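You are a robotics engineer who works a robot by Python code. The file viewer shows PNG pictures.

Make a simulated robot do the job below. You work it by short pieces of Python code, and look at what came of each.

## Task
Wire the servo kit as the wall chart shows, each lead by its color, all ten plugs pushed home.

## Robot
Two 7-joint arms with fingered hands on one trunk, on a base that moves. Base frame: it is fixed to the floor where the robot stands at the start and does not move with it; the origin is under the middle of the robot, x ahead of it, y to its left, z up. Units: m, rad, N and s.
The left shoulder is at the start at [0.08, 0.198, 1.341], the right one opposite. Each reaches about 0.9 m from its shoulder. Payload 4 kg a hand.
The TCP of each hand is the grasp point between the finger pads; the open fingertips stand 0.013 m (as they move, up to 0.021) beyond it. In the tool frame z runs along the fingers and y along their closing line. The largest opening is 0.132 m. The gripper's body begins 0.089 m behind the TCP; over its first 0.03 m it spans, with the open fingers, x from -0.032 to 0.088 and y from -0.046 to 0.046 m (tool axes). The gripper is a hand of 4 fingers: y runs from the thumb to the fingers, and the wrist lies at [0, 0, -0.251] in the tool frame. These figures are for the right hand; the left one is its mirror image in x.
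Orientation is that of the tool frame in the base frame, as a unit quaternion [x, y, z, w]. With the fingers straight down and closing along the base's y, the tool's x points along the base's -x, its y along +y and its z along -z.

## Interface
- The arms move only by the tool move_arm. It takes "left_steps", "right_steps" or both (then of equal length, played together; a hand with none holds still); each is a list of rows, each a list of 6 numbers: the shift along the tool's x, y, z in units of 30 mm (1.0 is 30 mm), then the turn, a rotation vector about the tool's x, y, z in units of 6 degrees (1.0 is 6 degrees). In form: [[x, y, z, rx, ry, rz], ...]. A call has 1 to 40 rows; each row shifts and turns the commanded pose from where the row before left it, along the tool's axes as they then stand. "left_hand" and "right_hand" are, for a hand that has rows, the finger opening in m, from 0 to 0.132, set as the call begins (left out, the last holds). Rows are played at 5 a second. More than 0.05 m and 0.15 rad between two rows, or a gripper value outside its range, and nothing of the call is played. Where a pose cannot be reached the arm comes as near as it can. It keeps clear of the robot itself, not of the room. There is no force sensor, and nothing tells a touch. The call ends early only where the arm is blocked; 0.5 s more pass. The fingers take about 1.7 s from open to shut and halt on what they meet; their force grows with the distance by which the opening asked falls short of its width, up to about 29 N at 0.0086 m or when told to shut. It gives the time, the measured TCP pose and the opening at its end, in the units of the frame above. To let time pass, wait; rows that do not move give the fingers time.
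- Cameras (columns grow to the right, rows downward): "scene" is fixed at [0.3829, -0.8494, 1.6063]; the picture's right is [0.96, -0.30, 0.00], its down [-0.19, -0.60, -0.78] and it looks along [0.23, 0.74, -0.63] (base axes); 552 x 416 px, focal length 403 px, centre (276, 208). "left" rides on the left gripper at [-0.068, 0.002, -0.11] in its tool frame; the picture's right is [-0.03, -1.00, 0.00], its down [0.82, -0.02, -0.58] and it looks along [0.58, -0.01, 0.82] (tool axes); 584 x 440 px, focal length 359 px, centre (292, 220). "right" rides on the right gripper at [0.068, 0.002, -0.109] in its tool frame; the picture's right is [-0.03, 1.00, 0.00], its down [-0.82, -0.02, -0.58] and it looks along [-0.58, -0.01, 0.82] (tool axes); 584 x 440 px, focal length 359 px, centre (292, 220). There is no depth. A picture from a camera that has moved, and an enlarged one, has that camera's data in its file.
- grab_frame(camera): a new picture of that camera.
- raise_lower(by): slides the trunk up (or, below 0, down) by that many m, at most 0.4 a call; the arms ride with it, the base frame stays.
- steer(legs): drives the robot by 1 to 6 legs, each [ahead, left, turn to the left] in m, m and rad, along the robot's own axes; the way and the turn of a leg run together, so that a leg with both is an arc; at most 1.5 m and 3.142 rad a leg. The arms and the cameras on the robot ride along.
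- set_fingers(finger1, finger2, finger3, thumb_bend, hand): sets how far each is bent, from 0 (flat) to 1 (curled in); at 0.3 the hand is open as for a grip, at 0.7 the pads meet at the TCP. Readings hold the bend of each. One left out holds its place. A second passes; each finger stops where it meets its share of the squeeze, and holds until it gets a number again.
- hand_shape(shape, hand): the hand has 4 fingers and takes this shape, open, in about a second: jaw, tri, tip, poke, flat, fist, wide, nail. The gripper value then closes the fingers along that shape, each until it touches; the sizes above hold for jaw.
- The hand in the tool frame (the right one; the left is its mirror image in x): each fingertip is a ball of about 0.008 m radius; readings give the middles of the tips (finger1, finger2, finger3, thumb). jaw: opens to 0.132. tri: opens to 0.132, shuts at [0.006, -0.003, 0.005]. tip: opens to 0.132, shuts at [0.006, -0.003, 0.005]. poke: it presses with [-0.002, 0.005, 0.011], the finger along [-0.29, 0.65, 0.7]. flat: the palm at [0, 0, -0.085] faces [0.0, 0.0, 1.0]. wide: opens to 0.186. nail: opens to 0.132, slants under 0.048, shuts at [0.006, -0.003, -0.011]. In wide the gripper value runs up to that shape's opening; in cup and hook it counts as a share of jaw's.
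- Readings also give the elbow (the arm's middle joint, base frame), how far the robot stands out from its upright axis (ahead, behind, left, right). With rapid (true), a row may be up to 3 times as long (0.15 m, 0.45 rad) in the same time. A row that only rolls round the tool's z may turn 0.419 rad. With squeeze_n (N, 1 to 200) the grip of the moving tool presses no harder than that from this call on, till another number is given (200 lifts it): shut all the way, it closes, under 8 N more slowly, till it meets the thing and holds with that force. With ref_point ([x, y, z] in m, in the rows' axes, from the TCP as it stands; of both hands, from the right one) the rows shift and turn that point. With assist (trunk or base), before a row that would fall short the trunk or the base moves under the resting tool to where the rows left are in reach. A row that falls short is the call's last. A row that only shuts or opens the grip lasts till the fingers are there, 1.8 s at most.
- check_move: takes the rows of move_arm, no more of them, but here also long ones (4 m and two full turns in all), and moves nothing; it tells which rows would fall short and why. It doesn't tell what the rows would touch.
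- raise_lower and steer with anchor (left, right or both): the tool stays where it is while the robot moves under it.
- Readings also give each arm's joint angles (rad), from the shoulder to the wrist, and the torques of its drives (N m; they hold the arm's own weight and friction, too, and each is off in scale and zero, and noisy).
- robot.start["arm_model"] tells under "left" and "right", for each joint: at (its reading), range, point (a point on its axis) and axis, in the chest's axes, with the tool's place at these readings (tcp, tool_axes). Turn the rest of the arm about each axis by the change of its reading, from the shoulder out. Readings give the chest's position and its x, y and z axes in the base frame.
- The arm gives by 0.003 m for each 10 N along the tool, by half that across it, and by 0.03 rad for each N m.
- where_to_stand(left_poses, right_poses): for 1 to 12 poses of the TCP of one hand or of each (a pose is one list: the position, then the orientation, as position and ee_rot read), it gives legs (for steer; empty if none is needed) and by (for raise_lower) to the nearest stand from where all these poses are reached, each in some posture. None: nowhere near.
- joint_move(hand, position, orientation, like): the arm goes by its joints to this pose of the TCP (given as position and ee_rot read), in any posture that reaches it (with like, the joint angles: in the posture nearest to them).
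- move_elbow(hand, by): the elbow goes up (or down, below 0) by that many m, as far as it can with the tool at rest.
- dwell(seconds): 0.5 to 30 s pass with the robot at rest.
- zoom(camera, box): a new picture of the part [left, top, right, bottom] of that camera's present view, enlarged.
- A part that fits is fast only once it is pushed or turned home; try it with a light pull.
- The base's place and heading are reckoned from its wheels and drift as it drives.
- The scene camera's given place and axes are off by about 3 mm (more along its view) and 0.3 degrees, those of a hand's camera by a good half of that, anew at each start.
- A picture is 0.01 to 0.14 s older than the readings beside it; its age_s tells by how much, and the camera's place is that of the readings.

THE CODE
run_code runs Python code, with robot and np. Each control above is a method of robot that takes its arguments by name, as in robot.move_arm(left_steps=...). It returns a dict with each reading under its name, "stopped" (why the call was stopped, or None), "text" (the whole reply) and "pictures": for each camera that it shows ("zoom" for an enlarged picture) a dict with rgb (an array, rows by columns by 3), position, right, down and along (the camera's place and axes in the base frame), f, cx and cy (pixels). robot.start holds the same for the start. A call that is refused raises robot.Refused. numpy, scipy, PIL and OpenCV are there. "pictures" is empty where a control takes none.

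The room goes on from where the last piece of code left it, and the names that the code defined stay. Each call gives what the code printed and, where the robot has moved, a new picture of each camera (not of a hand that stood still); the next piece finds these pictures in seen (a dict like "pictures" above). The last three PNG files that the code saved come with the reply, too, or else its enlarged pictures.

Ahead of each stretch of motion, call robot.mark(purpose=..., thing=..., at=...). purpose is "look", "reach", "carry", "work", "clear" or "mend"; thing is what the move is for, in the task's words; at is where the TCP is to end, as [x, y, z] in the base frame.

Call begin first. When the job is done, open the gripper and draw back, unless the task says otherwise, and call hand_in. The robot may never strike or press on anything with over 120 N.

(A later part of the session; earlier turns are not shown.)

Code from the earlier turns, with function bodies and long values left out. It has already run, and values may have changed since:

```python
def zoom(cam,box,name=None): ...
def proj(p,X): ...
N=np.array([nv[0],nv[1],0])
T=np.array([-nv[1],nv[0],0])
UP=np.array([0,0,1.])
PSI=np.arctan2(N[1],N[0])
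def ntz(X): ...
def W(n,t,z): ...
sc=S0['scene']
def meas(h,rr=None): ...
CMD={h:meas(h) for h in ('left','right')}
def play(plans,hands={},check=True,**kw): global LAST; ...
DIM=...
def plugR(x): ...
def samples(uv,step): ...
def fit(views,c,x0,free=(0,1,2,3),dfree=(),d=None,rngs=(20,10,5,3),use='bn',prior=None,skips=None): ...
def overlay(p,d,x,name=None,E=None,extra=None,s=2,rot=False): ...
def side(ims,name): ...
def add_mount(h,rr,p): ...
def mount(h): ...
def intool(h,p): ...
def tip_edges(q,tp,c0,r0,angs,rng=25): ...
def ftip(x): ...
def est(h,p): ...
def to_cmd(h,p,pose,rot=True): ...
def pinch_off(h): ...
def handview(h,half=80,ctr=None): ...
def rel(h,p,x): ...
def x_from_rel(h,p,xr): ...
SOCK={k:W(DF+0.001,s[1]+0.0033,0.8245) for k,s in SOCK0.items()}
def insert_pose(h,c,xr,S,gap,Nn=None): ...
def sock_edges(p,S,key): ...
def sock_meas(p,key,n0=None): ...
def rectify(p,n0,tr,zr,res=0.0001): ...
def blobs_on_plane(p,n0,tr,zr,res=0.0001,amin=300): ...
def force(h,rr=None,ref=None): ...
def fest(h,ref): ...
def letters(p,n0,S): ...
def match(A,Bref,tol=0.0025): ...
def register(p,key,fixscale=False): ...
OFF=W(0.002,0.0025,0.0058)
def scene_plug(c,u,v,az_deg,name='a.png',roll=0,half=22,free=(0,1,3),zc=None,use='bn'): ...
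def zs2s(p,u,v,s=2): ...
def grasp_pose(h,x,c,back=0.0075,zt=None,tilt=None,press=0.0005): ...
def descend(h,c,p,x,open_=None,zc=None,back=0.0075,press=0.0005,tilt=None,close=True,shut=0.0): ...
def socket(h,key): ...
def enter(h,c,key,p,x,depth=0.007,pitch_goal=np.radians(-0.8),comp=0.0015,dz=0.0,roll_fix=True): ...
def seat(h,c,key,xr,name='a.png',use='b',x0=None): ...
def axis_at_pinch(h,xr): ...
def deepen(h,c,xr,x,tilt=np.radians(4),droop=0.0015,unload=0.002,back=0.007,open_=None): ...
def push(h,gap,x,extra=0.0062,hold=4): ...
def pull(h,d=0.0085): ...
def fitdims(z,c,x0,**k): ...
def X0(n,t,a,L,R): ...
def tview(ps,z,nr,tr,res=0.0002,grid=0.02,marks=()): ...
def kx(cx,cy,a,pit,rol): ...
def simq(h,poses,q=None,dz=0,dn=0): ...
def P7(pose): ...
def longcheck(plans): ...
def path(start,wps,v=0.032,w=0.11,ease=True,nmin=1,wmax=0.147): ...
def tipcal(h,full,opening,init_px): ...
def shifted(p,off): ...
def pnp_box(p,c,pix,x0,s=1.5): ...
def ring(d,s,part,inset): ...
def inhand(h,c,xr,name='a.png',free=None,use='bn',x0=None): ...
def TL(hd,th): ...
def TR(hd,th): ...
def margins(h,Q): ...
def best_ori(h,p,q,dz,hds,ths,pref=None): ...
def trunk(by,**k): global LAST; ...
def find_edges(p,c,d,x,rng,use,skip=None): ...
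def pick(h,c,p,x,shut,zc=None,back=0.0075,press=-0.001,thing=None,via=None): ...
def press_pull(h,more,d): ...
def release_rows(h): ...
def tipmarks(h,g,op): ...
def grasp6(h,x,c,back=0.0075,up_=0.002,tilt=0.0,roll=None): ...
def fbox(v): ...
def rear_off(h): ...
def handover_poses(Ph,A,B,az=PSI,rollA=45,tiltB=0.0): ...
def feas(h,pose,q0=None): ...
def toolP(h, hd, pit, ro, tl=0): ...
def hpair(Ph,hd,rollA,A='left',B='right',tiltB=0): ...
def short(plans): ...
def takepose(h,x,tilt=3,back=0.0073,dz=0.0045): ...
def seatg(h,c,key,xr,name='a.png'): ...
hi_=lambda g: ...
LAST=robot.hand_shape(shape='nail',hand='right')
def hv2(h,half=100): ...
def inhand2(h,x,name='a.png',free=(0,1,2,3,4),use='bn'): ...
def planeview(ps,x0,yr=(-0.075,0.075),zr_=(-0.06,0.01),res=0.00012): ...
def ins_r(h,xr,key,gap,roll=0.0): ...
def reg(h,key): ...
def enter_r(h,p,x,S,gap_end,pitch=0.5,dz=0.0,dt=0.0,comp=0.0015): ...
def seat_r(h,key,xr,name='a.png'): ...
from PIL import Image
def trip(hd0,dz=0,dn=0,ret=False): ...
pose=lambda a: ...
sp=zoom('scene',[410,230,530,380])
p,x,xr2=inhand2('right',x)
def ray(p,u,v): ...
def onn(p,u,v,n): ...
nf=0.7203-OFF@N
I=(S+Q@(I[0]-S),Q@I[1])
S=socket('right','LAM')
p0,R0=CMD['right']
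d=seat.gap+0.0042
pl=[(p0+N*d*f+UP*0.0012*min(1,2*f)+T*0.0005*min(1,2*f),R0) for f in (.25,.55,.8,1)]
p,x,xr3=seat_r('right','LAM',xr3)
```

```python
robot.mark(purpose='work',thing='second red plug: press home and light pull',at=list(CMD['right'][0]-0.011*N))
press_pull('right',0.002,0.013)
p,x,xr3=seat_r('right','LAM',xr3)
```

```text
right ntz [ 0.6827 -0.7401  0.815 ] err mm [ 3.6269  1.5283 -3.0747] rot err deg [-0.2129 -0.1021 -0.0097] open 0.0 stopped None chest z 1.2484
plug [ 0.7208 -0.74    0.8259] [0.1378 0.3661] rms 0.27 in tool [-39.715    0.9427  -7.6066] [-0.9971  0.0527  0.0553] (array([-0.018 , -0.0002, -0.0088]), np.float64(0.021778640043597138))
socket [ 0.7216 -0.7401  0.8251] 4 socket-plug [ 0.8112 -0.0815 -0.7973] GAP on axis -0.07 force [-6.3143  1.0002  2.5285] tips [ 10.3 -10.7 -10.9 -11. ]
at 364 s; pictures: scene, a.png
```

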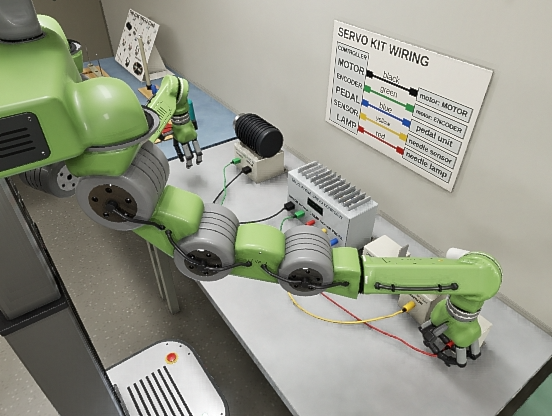

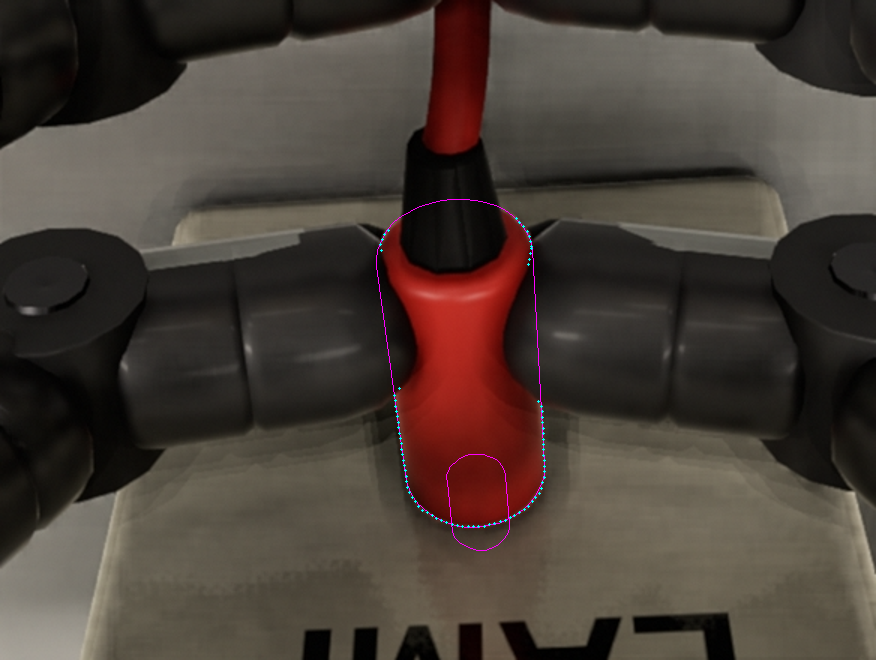

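```python
p0,R0=CMD['right']; a=p0+0.0035*N
pl=[(a,R0),(a,R0),(a+0.003*UP,R0),(a+0.016*UP-0.002*N,R0)]
pl+=path(pl[-1],[(W(0.655,-0.738,0.865),TR(-4,3)),(W(0.54,-0.715,0.925),TR(-12,5)),(W(0.34,-0.67,0.95),TR(-25,5))],v=0.04)
print(len(pl),short({'right':pl}))
robot.mark(purpose='clear',thing='second red plug in needle lamp',at=list(pl[-1][0]))
play({'right':pl},{'right':0.04},squeeze_n=200)
for nm,box in (('a.png',[215,135,345,255]),('b.png',[335,240,495,370]),('c.png',[195,150,415,340])):
    Image.fromarray(zoom('scene',box)['rgb']).resize((1104,832),Image.LANCZOS).save(nm)
```

```text
15 right hand would fall short: row 13, 14, 15 (row 13: joint 3, 6 at its end (1 is at the shoulder); short by 0.021 m and 0.017 rad; the last pose is in reach with the trun
right ntz [ 0.4124 -0.6845  0.9424] err mm [ 72.4161 -14.4846  -7.6   ] rot err deg [-0.1328 -0.2408  4.8284] open 0.041 stopped None chest z 1.2474
at 368 s; pictures: scene, right, a.png, b.png, c.png
```

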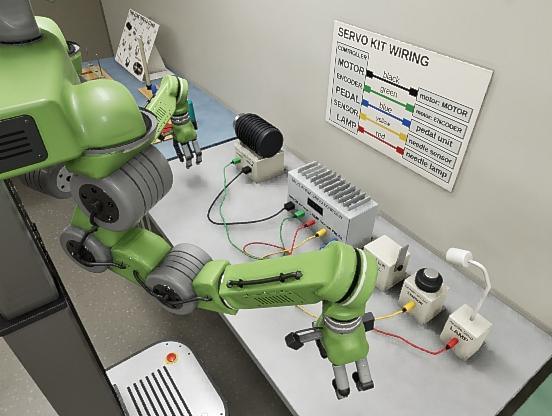

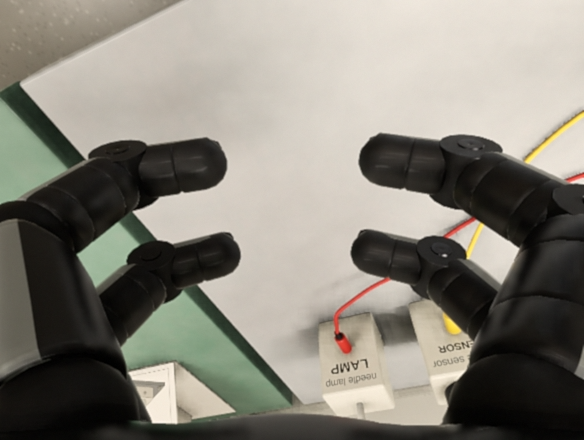

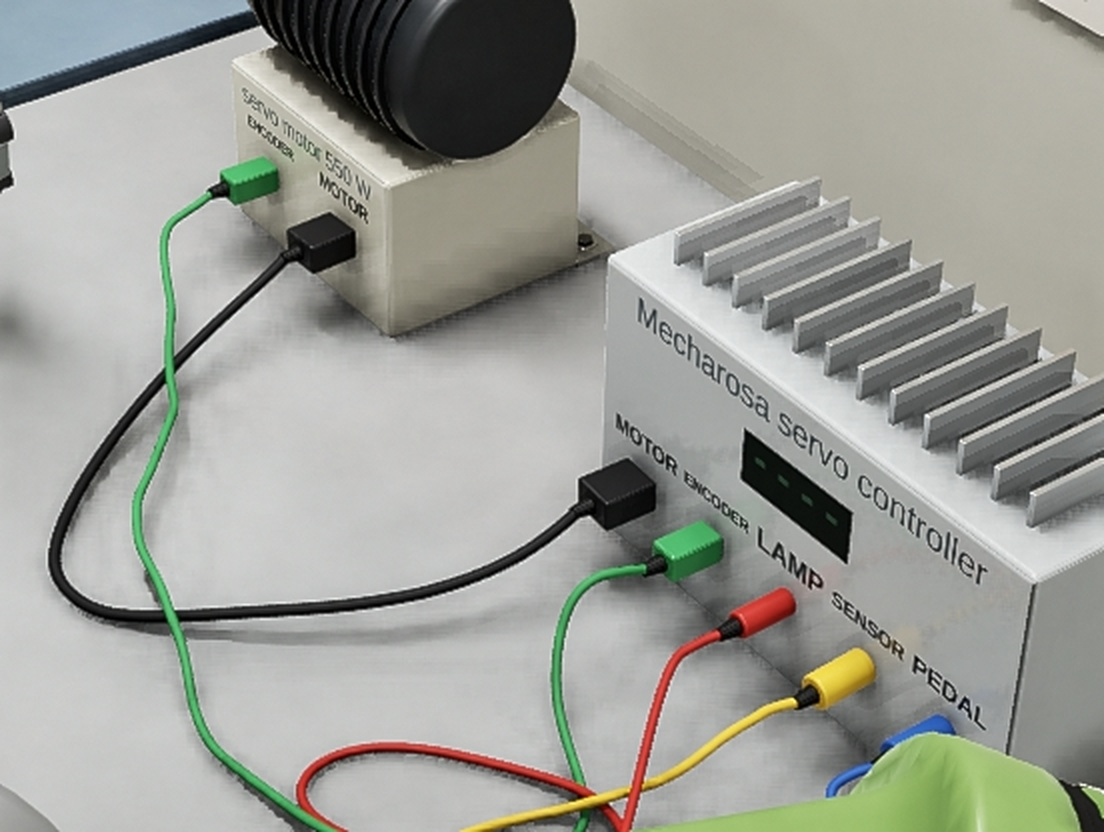

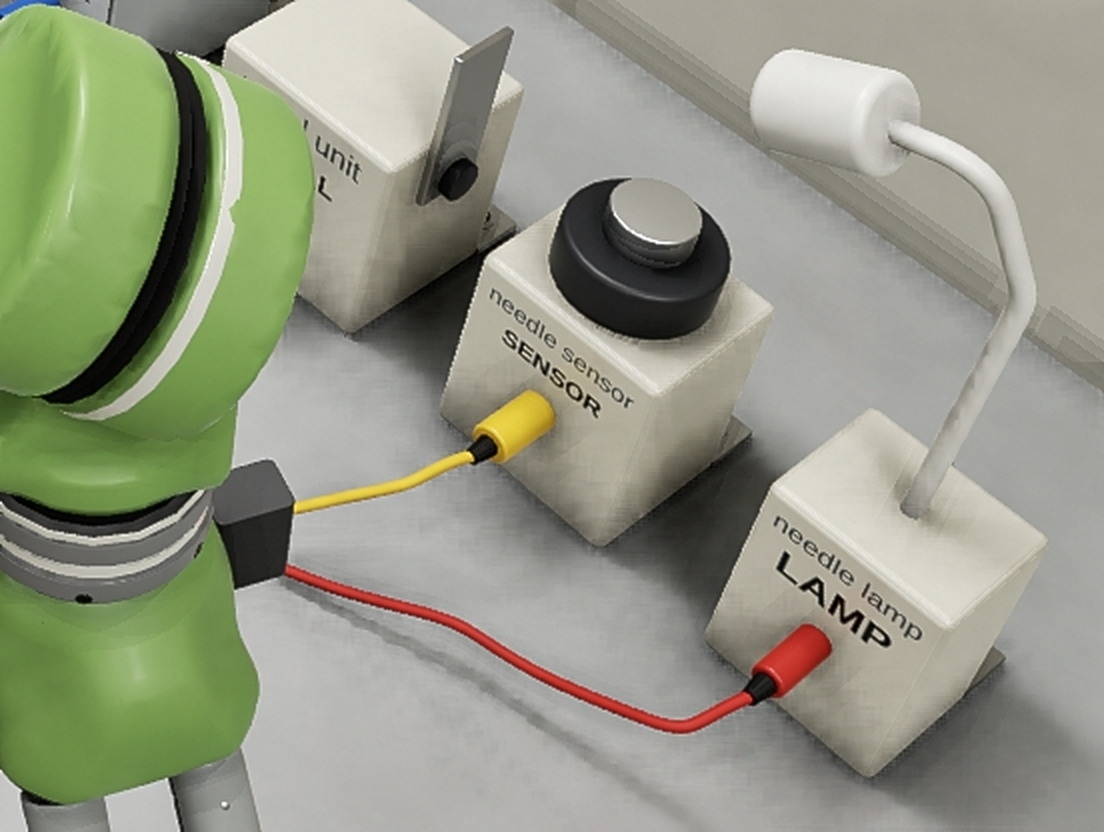

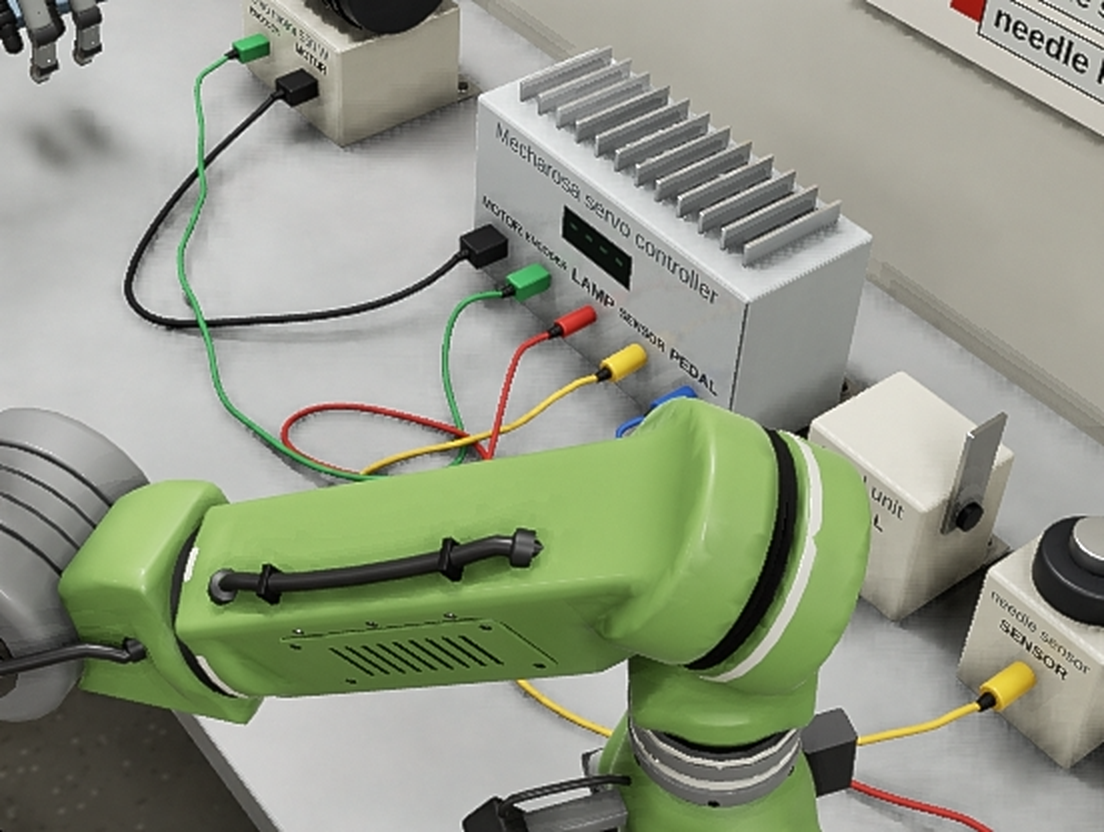

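```python
CMD['right']=meas('right'); best=None
for tgt,R_ in [(W(0.37,-0.74,0.92),TR(-30,18)),(W(0.36,-0.78,0.91),TR(-35,15)),(W(0.36,-0.80,0.91),TR(-40,20))]:
    pl=path(CMD['right'],[(tgt,R_)],v=0.035); s=short({'right':pl}); wr=tgt-0.251*R_[:,2]
    print(len(pl),s,'wrist px',np.round(proj(sc,wr)))
    if best is None and s.startswith('every'): best=pl
print('now wrist px',np.round(proj(sc,CMD['right'][0]-0.251*CMD['right'][1][:,2])),[ (k,np.round(proj(sc,SOCK[k]-0.02*N))) for k in ('PED','cPED')])
```

```text
3 every row is in reach wrist px [305. 331.]
4 every row is in reach wrist px [328. 356.]
5 every row is in reach wrist px [321. 366.]
now wrist px [345. 271.] [('PED', array([368., 272.])), ('cPED', array([332., 241.]))]
at 368 s; pictures: scene
```

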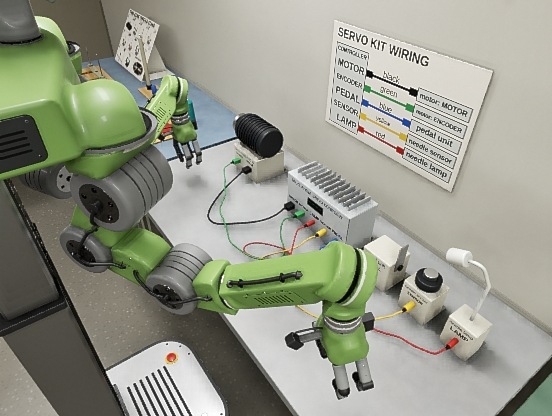

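```python
robot.mark(purpose='clear',thing='right hand clear of the servo kit',at=list(best[-1][0]))
play({'right':best})
for nm,box in (('a.png',[280,190,400,285]),('b.png',[320,15,500,195]),('c.png',[195,140,495,370])):
    im=Image.fromarray(zoom('scene',box)['rgb']); im.resize((im.width*2,im.height*2),Image.LANCZOS).save(nm)
```

```text
right ntz [ 0.3731 -0.7412  0.9215] err mm [ 3.0813 -1.1896  1.5   ] rot err deg [-0.4486  0.0194 -0.3736] open 0.041 stopped None chest z 1.2425
at 369 s; pictures: scene, right, a.png, b.png, c.png
```

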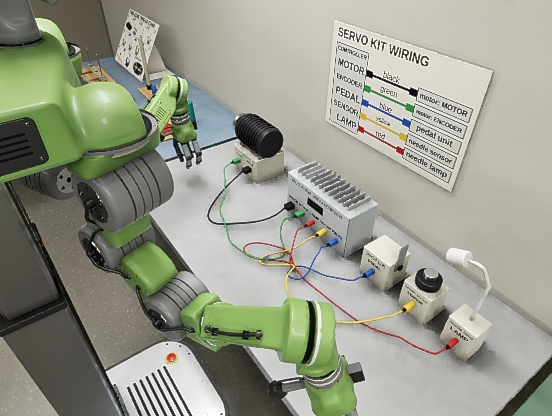

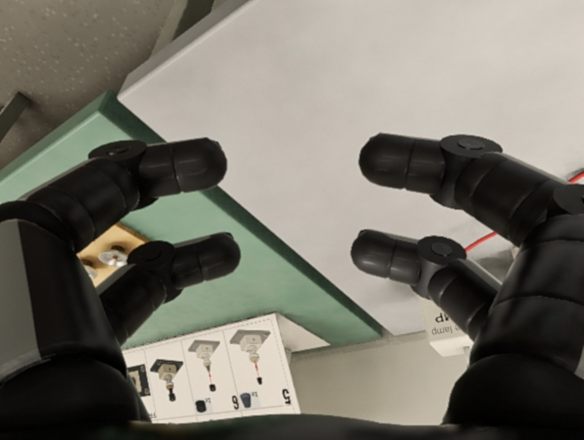

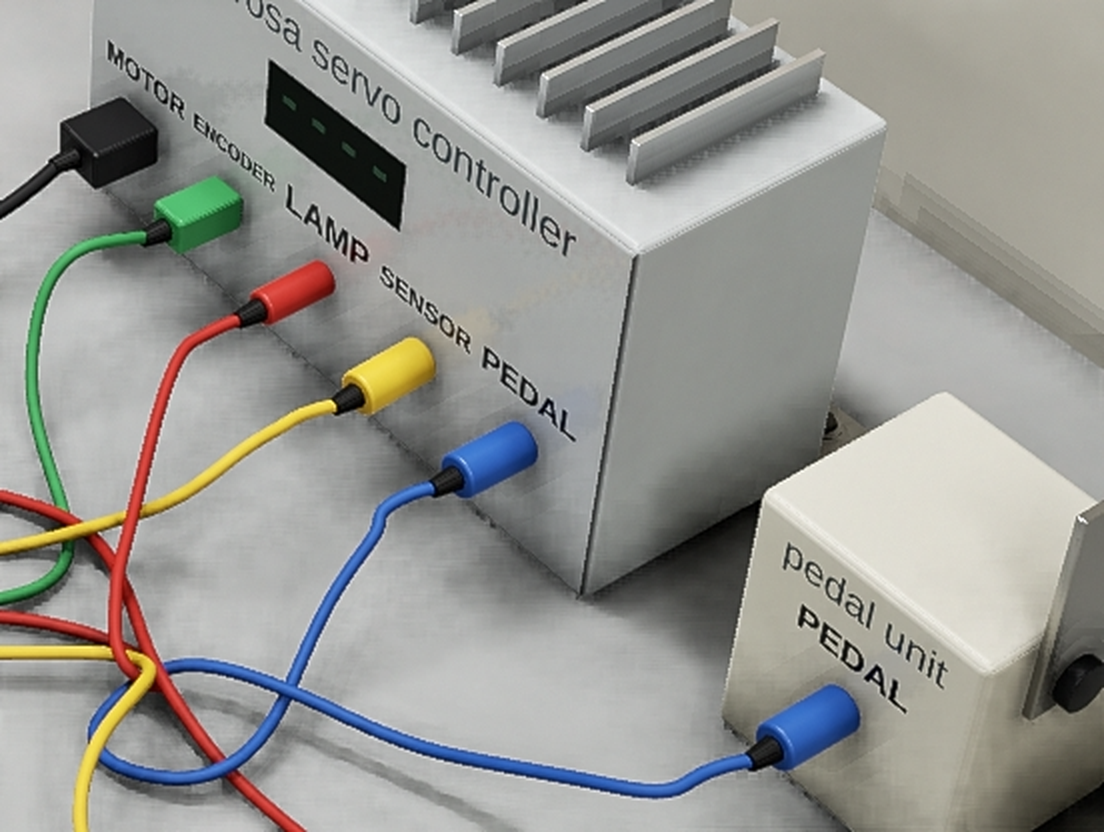

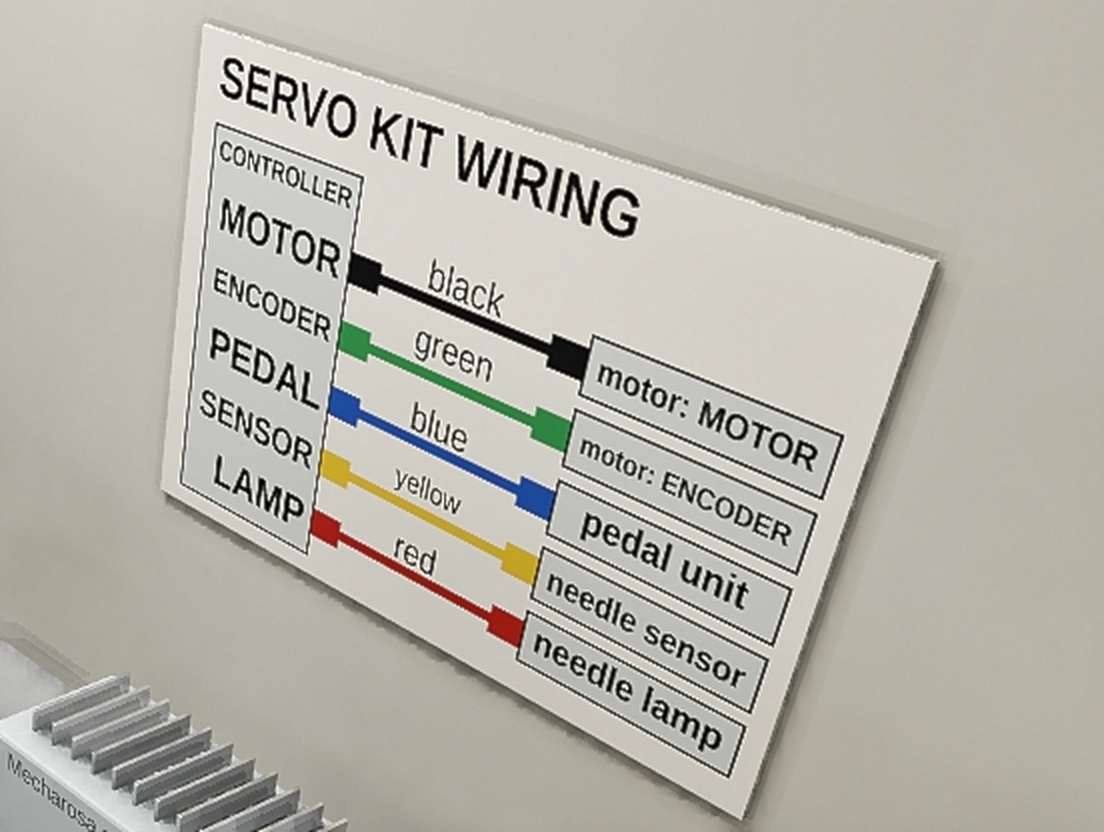

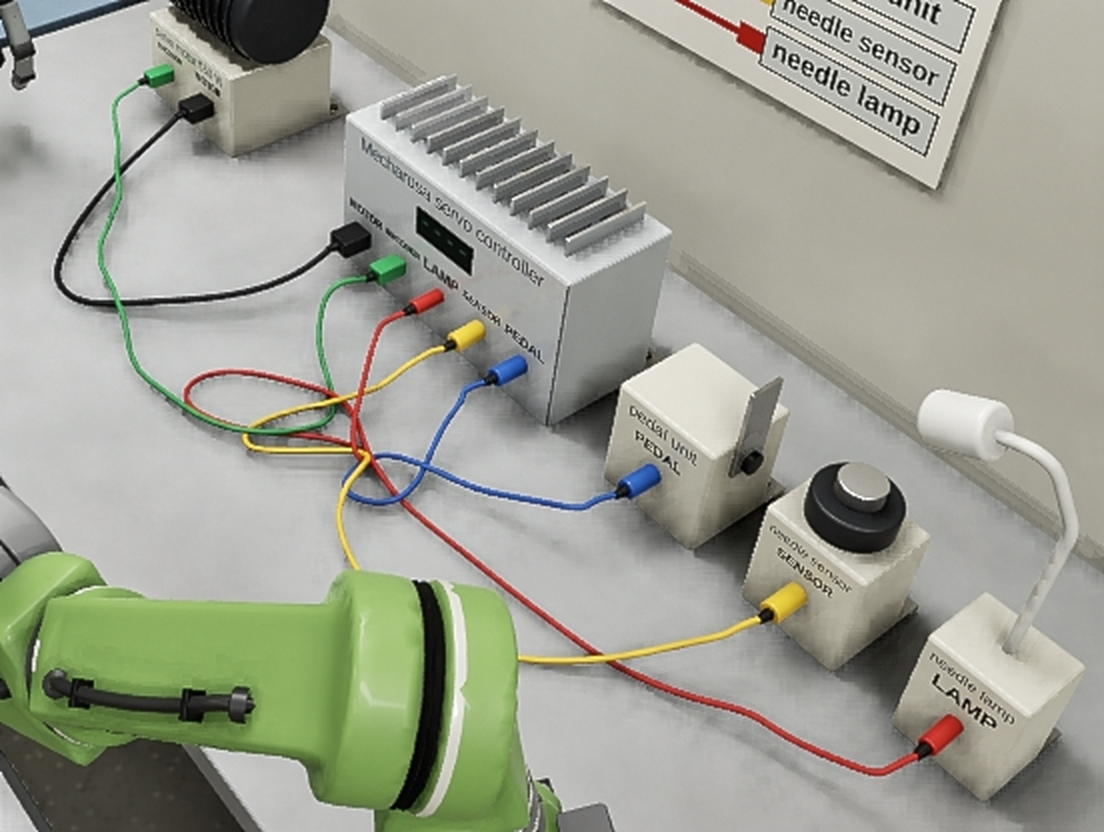

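```python
print(list(DIM),list(SOCK)); tiles=[]
col={'MOT':'k','ENC':'g','LAM':'r','SEN':'y','PED':'b'}
for k in SOCK:
    c=col[k[-3:]]; S=SOCK[k]-OFF; u,v=proj(sc,S-0.012*N); p=zoom('scene',[int(u-22),int(v-16),int(u+22),int(v+17)])
    tiles.append(Image.fromarray(p['rgb']).resize((330,248),Image.LANCZOS))
    try:
        x,_=fit([p],c,np.r_[S,PSI,0,0],free=(0,1),rngs=(25,15,8,4),use='b'); print(k,'shoulder-socket mm',(ntz(x[:3]-S)*1000).round(1),'rms %.2f'%fit.rms)
    except Exception as ex: print(k,ex)
M=Image.new('RGB',(1320,744))
for i,t in enumerate(tiles): M.paste(t,(330*(i%4),248*(i//4)))
M.save('a.png')
```

```text
['b', 'y', 'r', 'g', 'k'] ['mENC', 'mMOT', 'cMOT', 'cENC', 'cLAM', 'cSEN', 'cPED', 'PED', 'SEN', 'LAM']
mENC shoulder-socket mm [ 1.3 11.3  0. ] rms 0.41
mMOT shoulder-socket mm [0.6 6.2 0. ] rms 0.48
cMOT shoulder-socket mm [-0.6  7.9  0. ] rms 0.57
cENC shoulder-socket mm [-0.   2.3  0. ] rms 0.52
cLAM shoulder-socket mm [0.  2.7 0. ] rms 0.32
cSEN shoulder-socket mm [-0.5  0.9  0. ] rms 0.83
cPED shoulder-socket mm [-0.1  2.   0. ] rms 0.33
PED shoulder-socket mm [0.7 0.8 0. ] rms 0.47
SEN shoulder-socket mm [-0.8  1.7  0. ] rms 0.27
LAM shoulder-socket mm [-1.9  0.3  0. ] rms 0.51
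at 369 s; pictures: a.png
```

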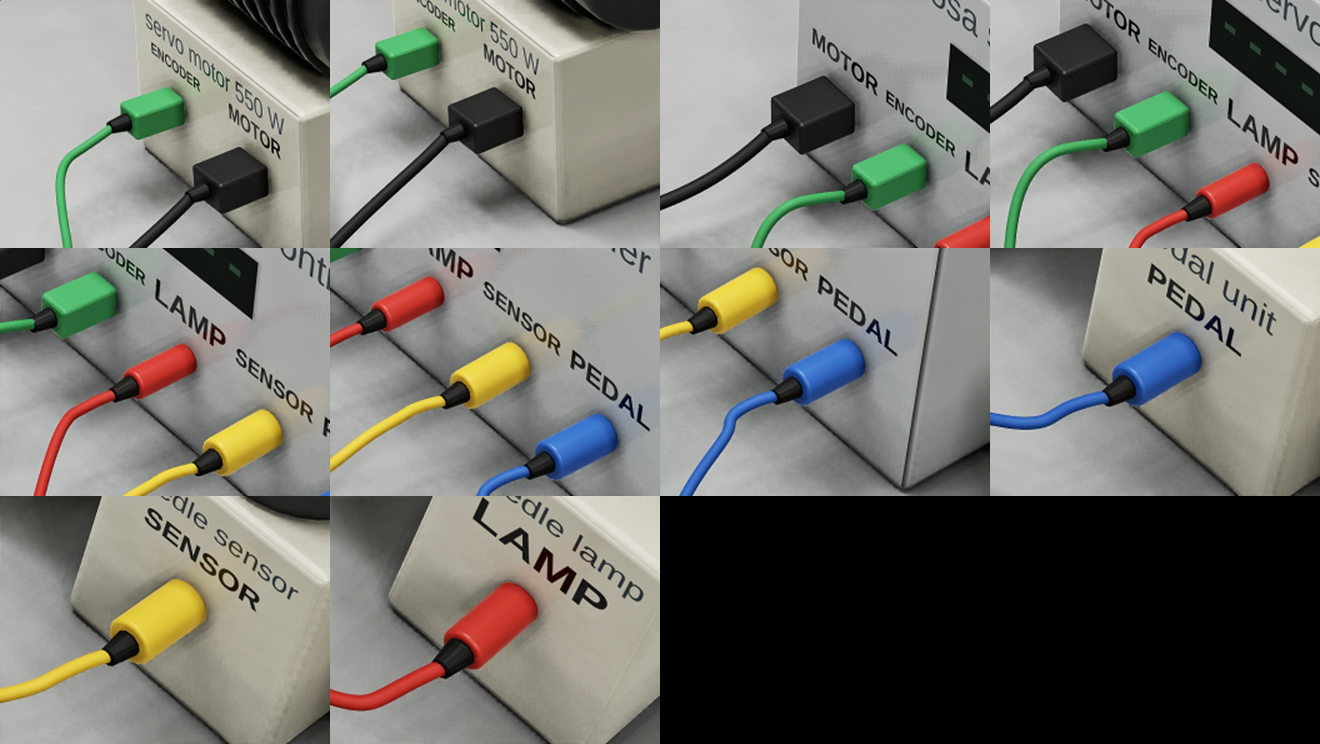

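```python
g=np.asarray(sp['rgb']).astype(float).mean(2)[296:316,276:298]; w=np.clip((np.median(g)-g)/(np.median(g)-g.min()),0,1); w[w<0.4]=0
vv,uu=np.mgrid[296:316,276:298]; u0,v0=(uu*w).sum()/w.sum()+.5,(vv*w).sum()/w.sum()+.5
S=onn(sp,u0,v0,nf); print(u0,v0,ntz(S+OFF))
u,v=proj(sc,S-0.012*N); p=zoom('scene',[int(u-22),int(v-16),int(u+22),int(v+17)])
x,_=fit([p],'r',np.r_[S,PSI,0,0],free=(0,1),rngs=(25,15,8,4),use='b'); print('shoulder-socket mm',(ntz(x[:3]-S)*1000).round(2),'rms %.2f'%fit.rms)
overlay(p,DIM['r'],x,'a.png',fit.E[0],s=1.3)
```

```text
286.3542474733679 304.9705271783666 [ 0.7203 -0.7402  0.8234]
shoulder-socket mm [ 0.17 -0.23  0.  ] rms 0.49
at 369 s; pictures: a.png
```

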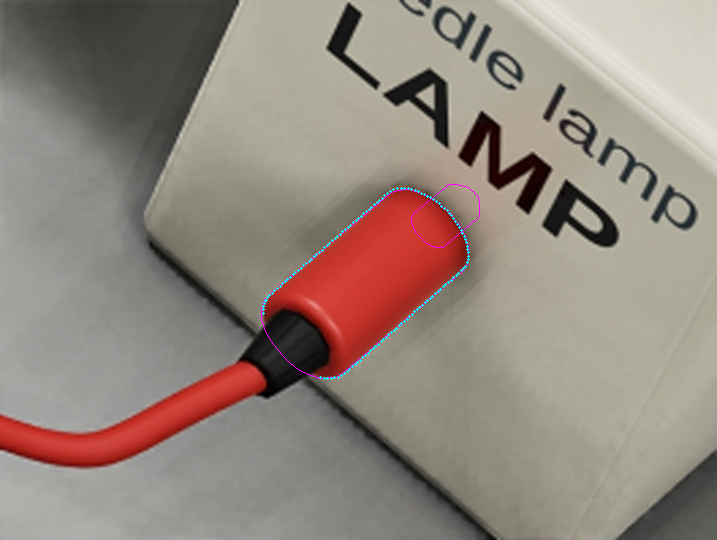

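Request:
hand_in()

```text
Handed in.
```

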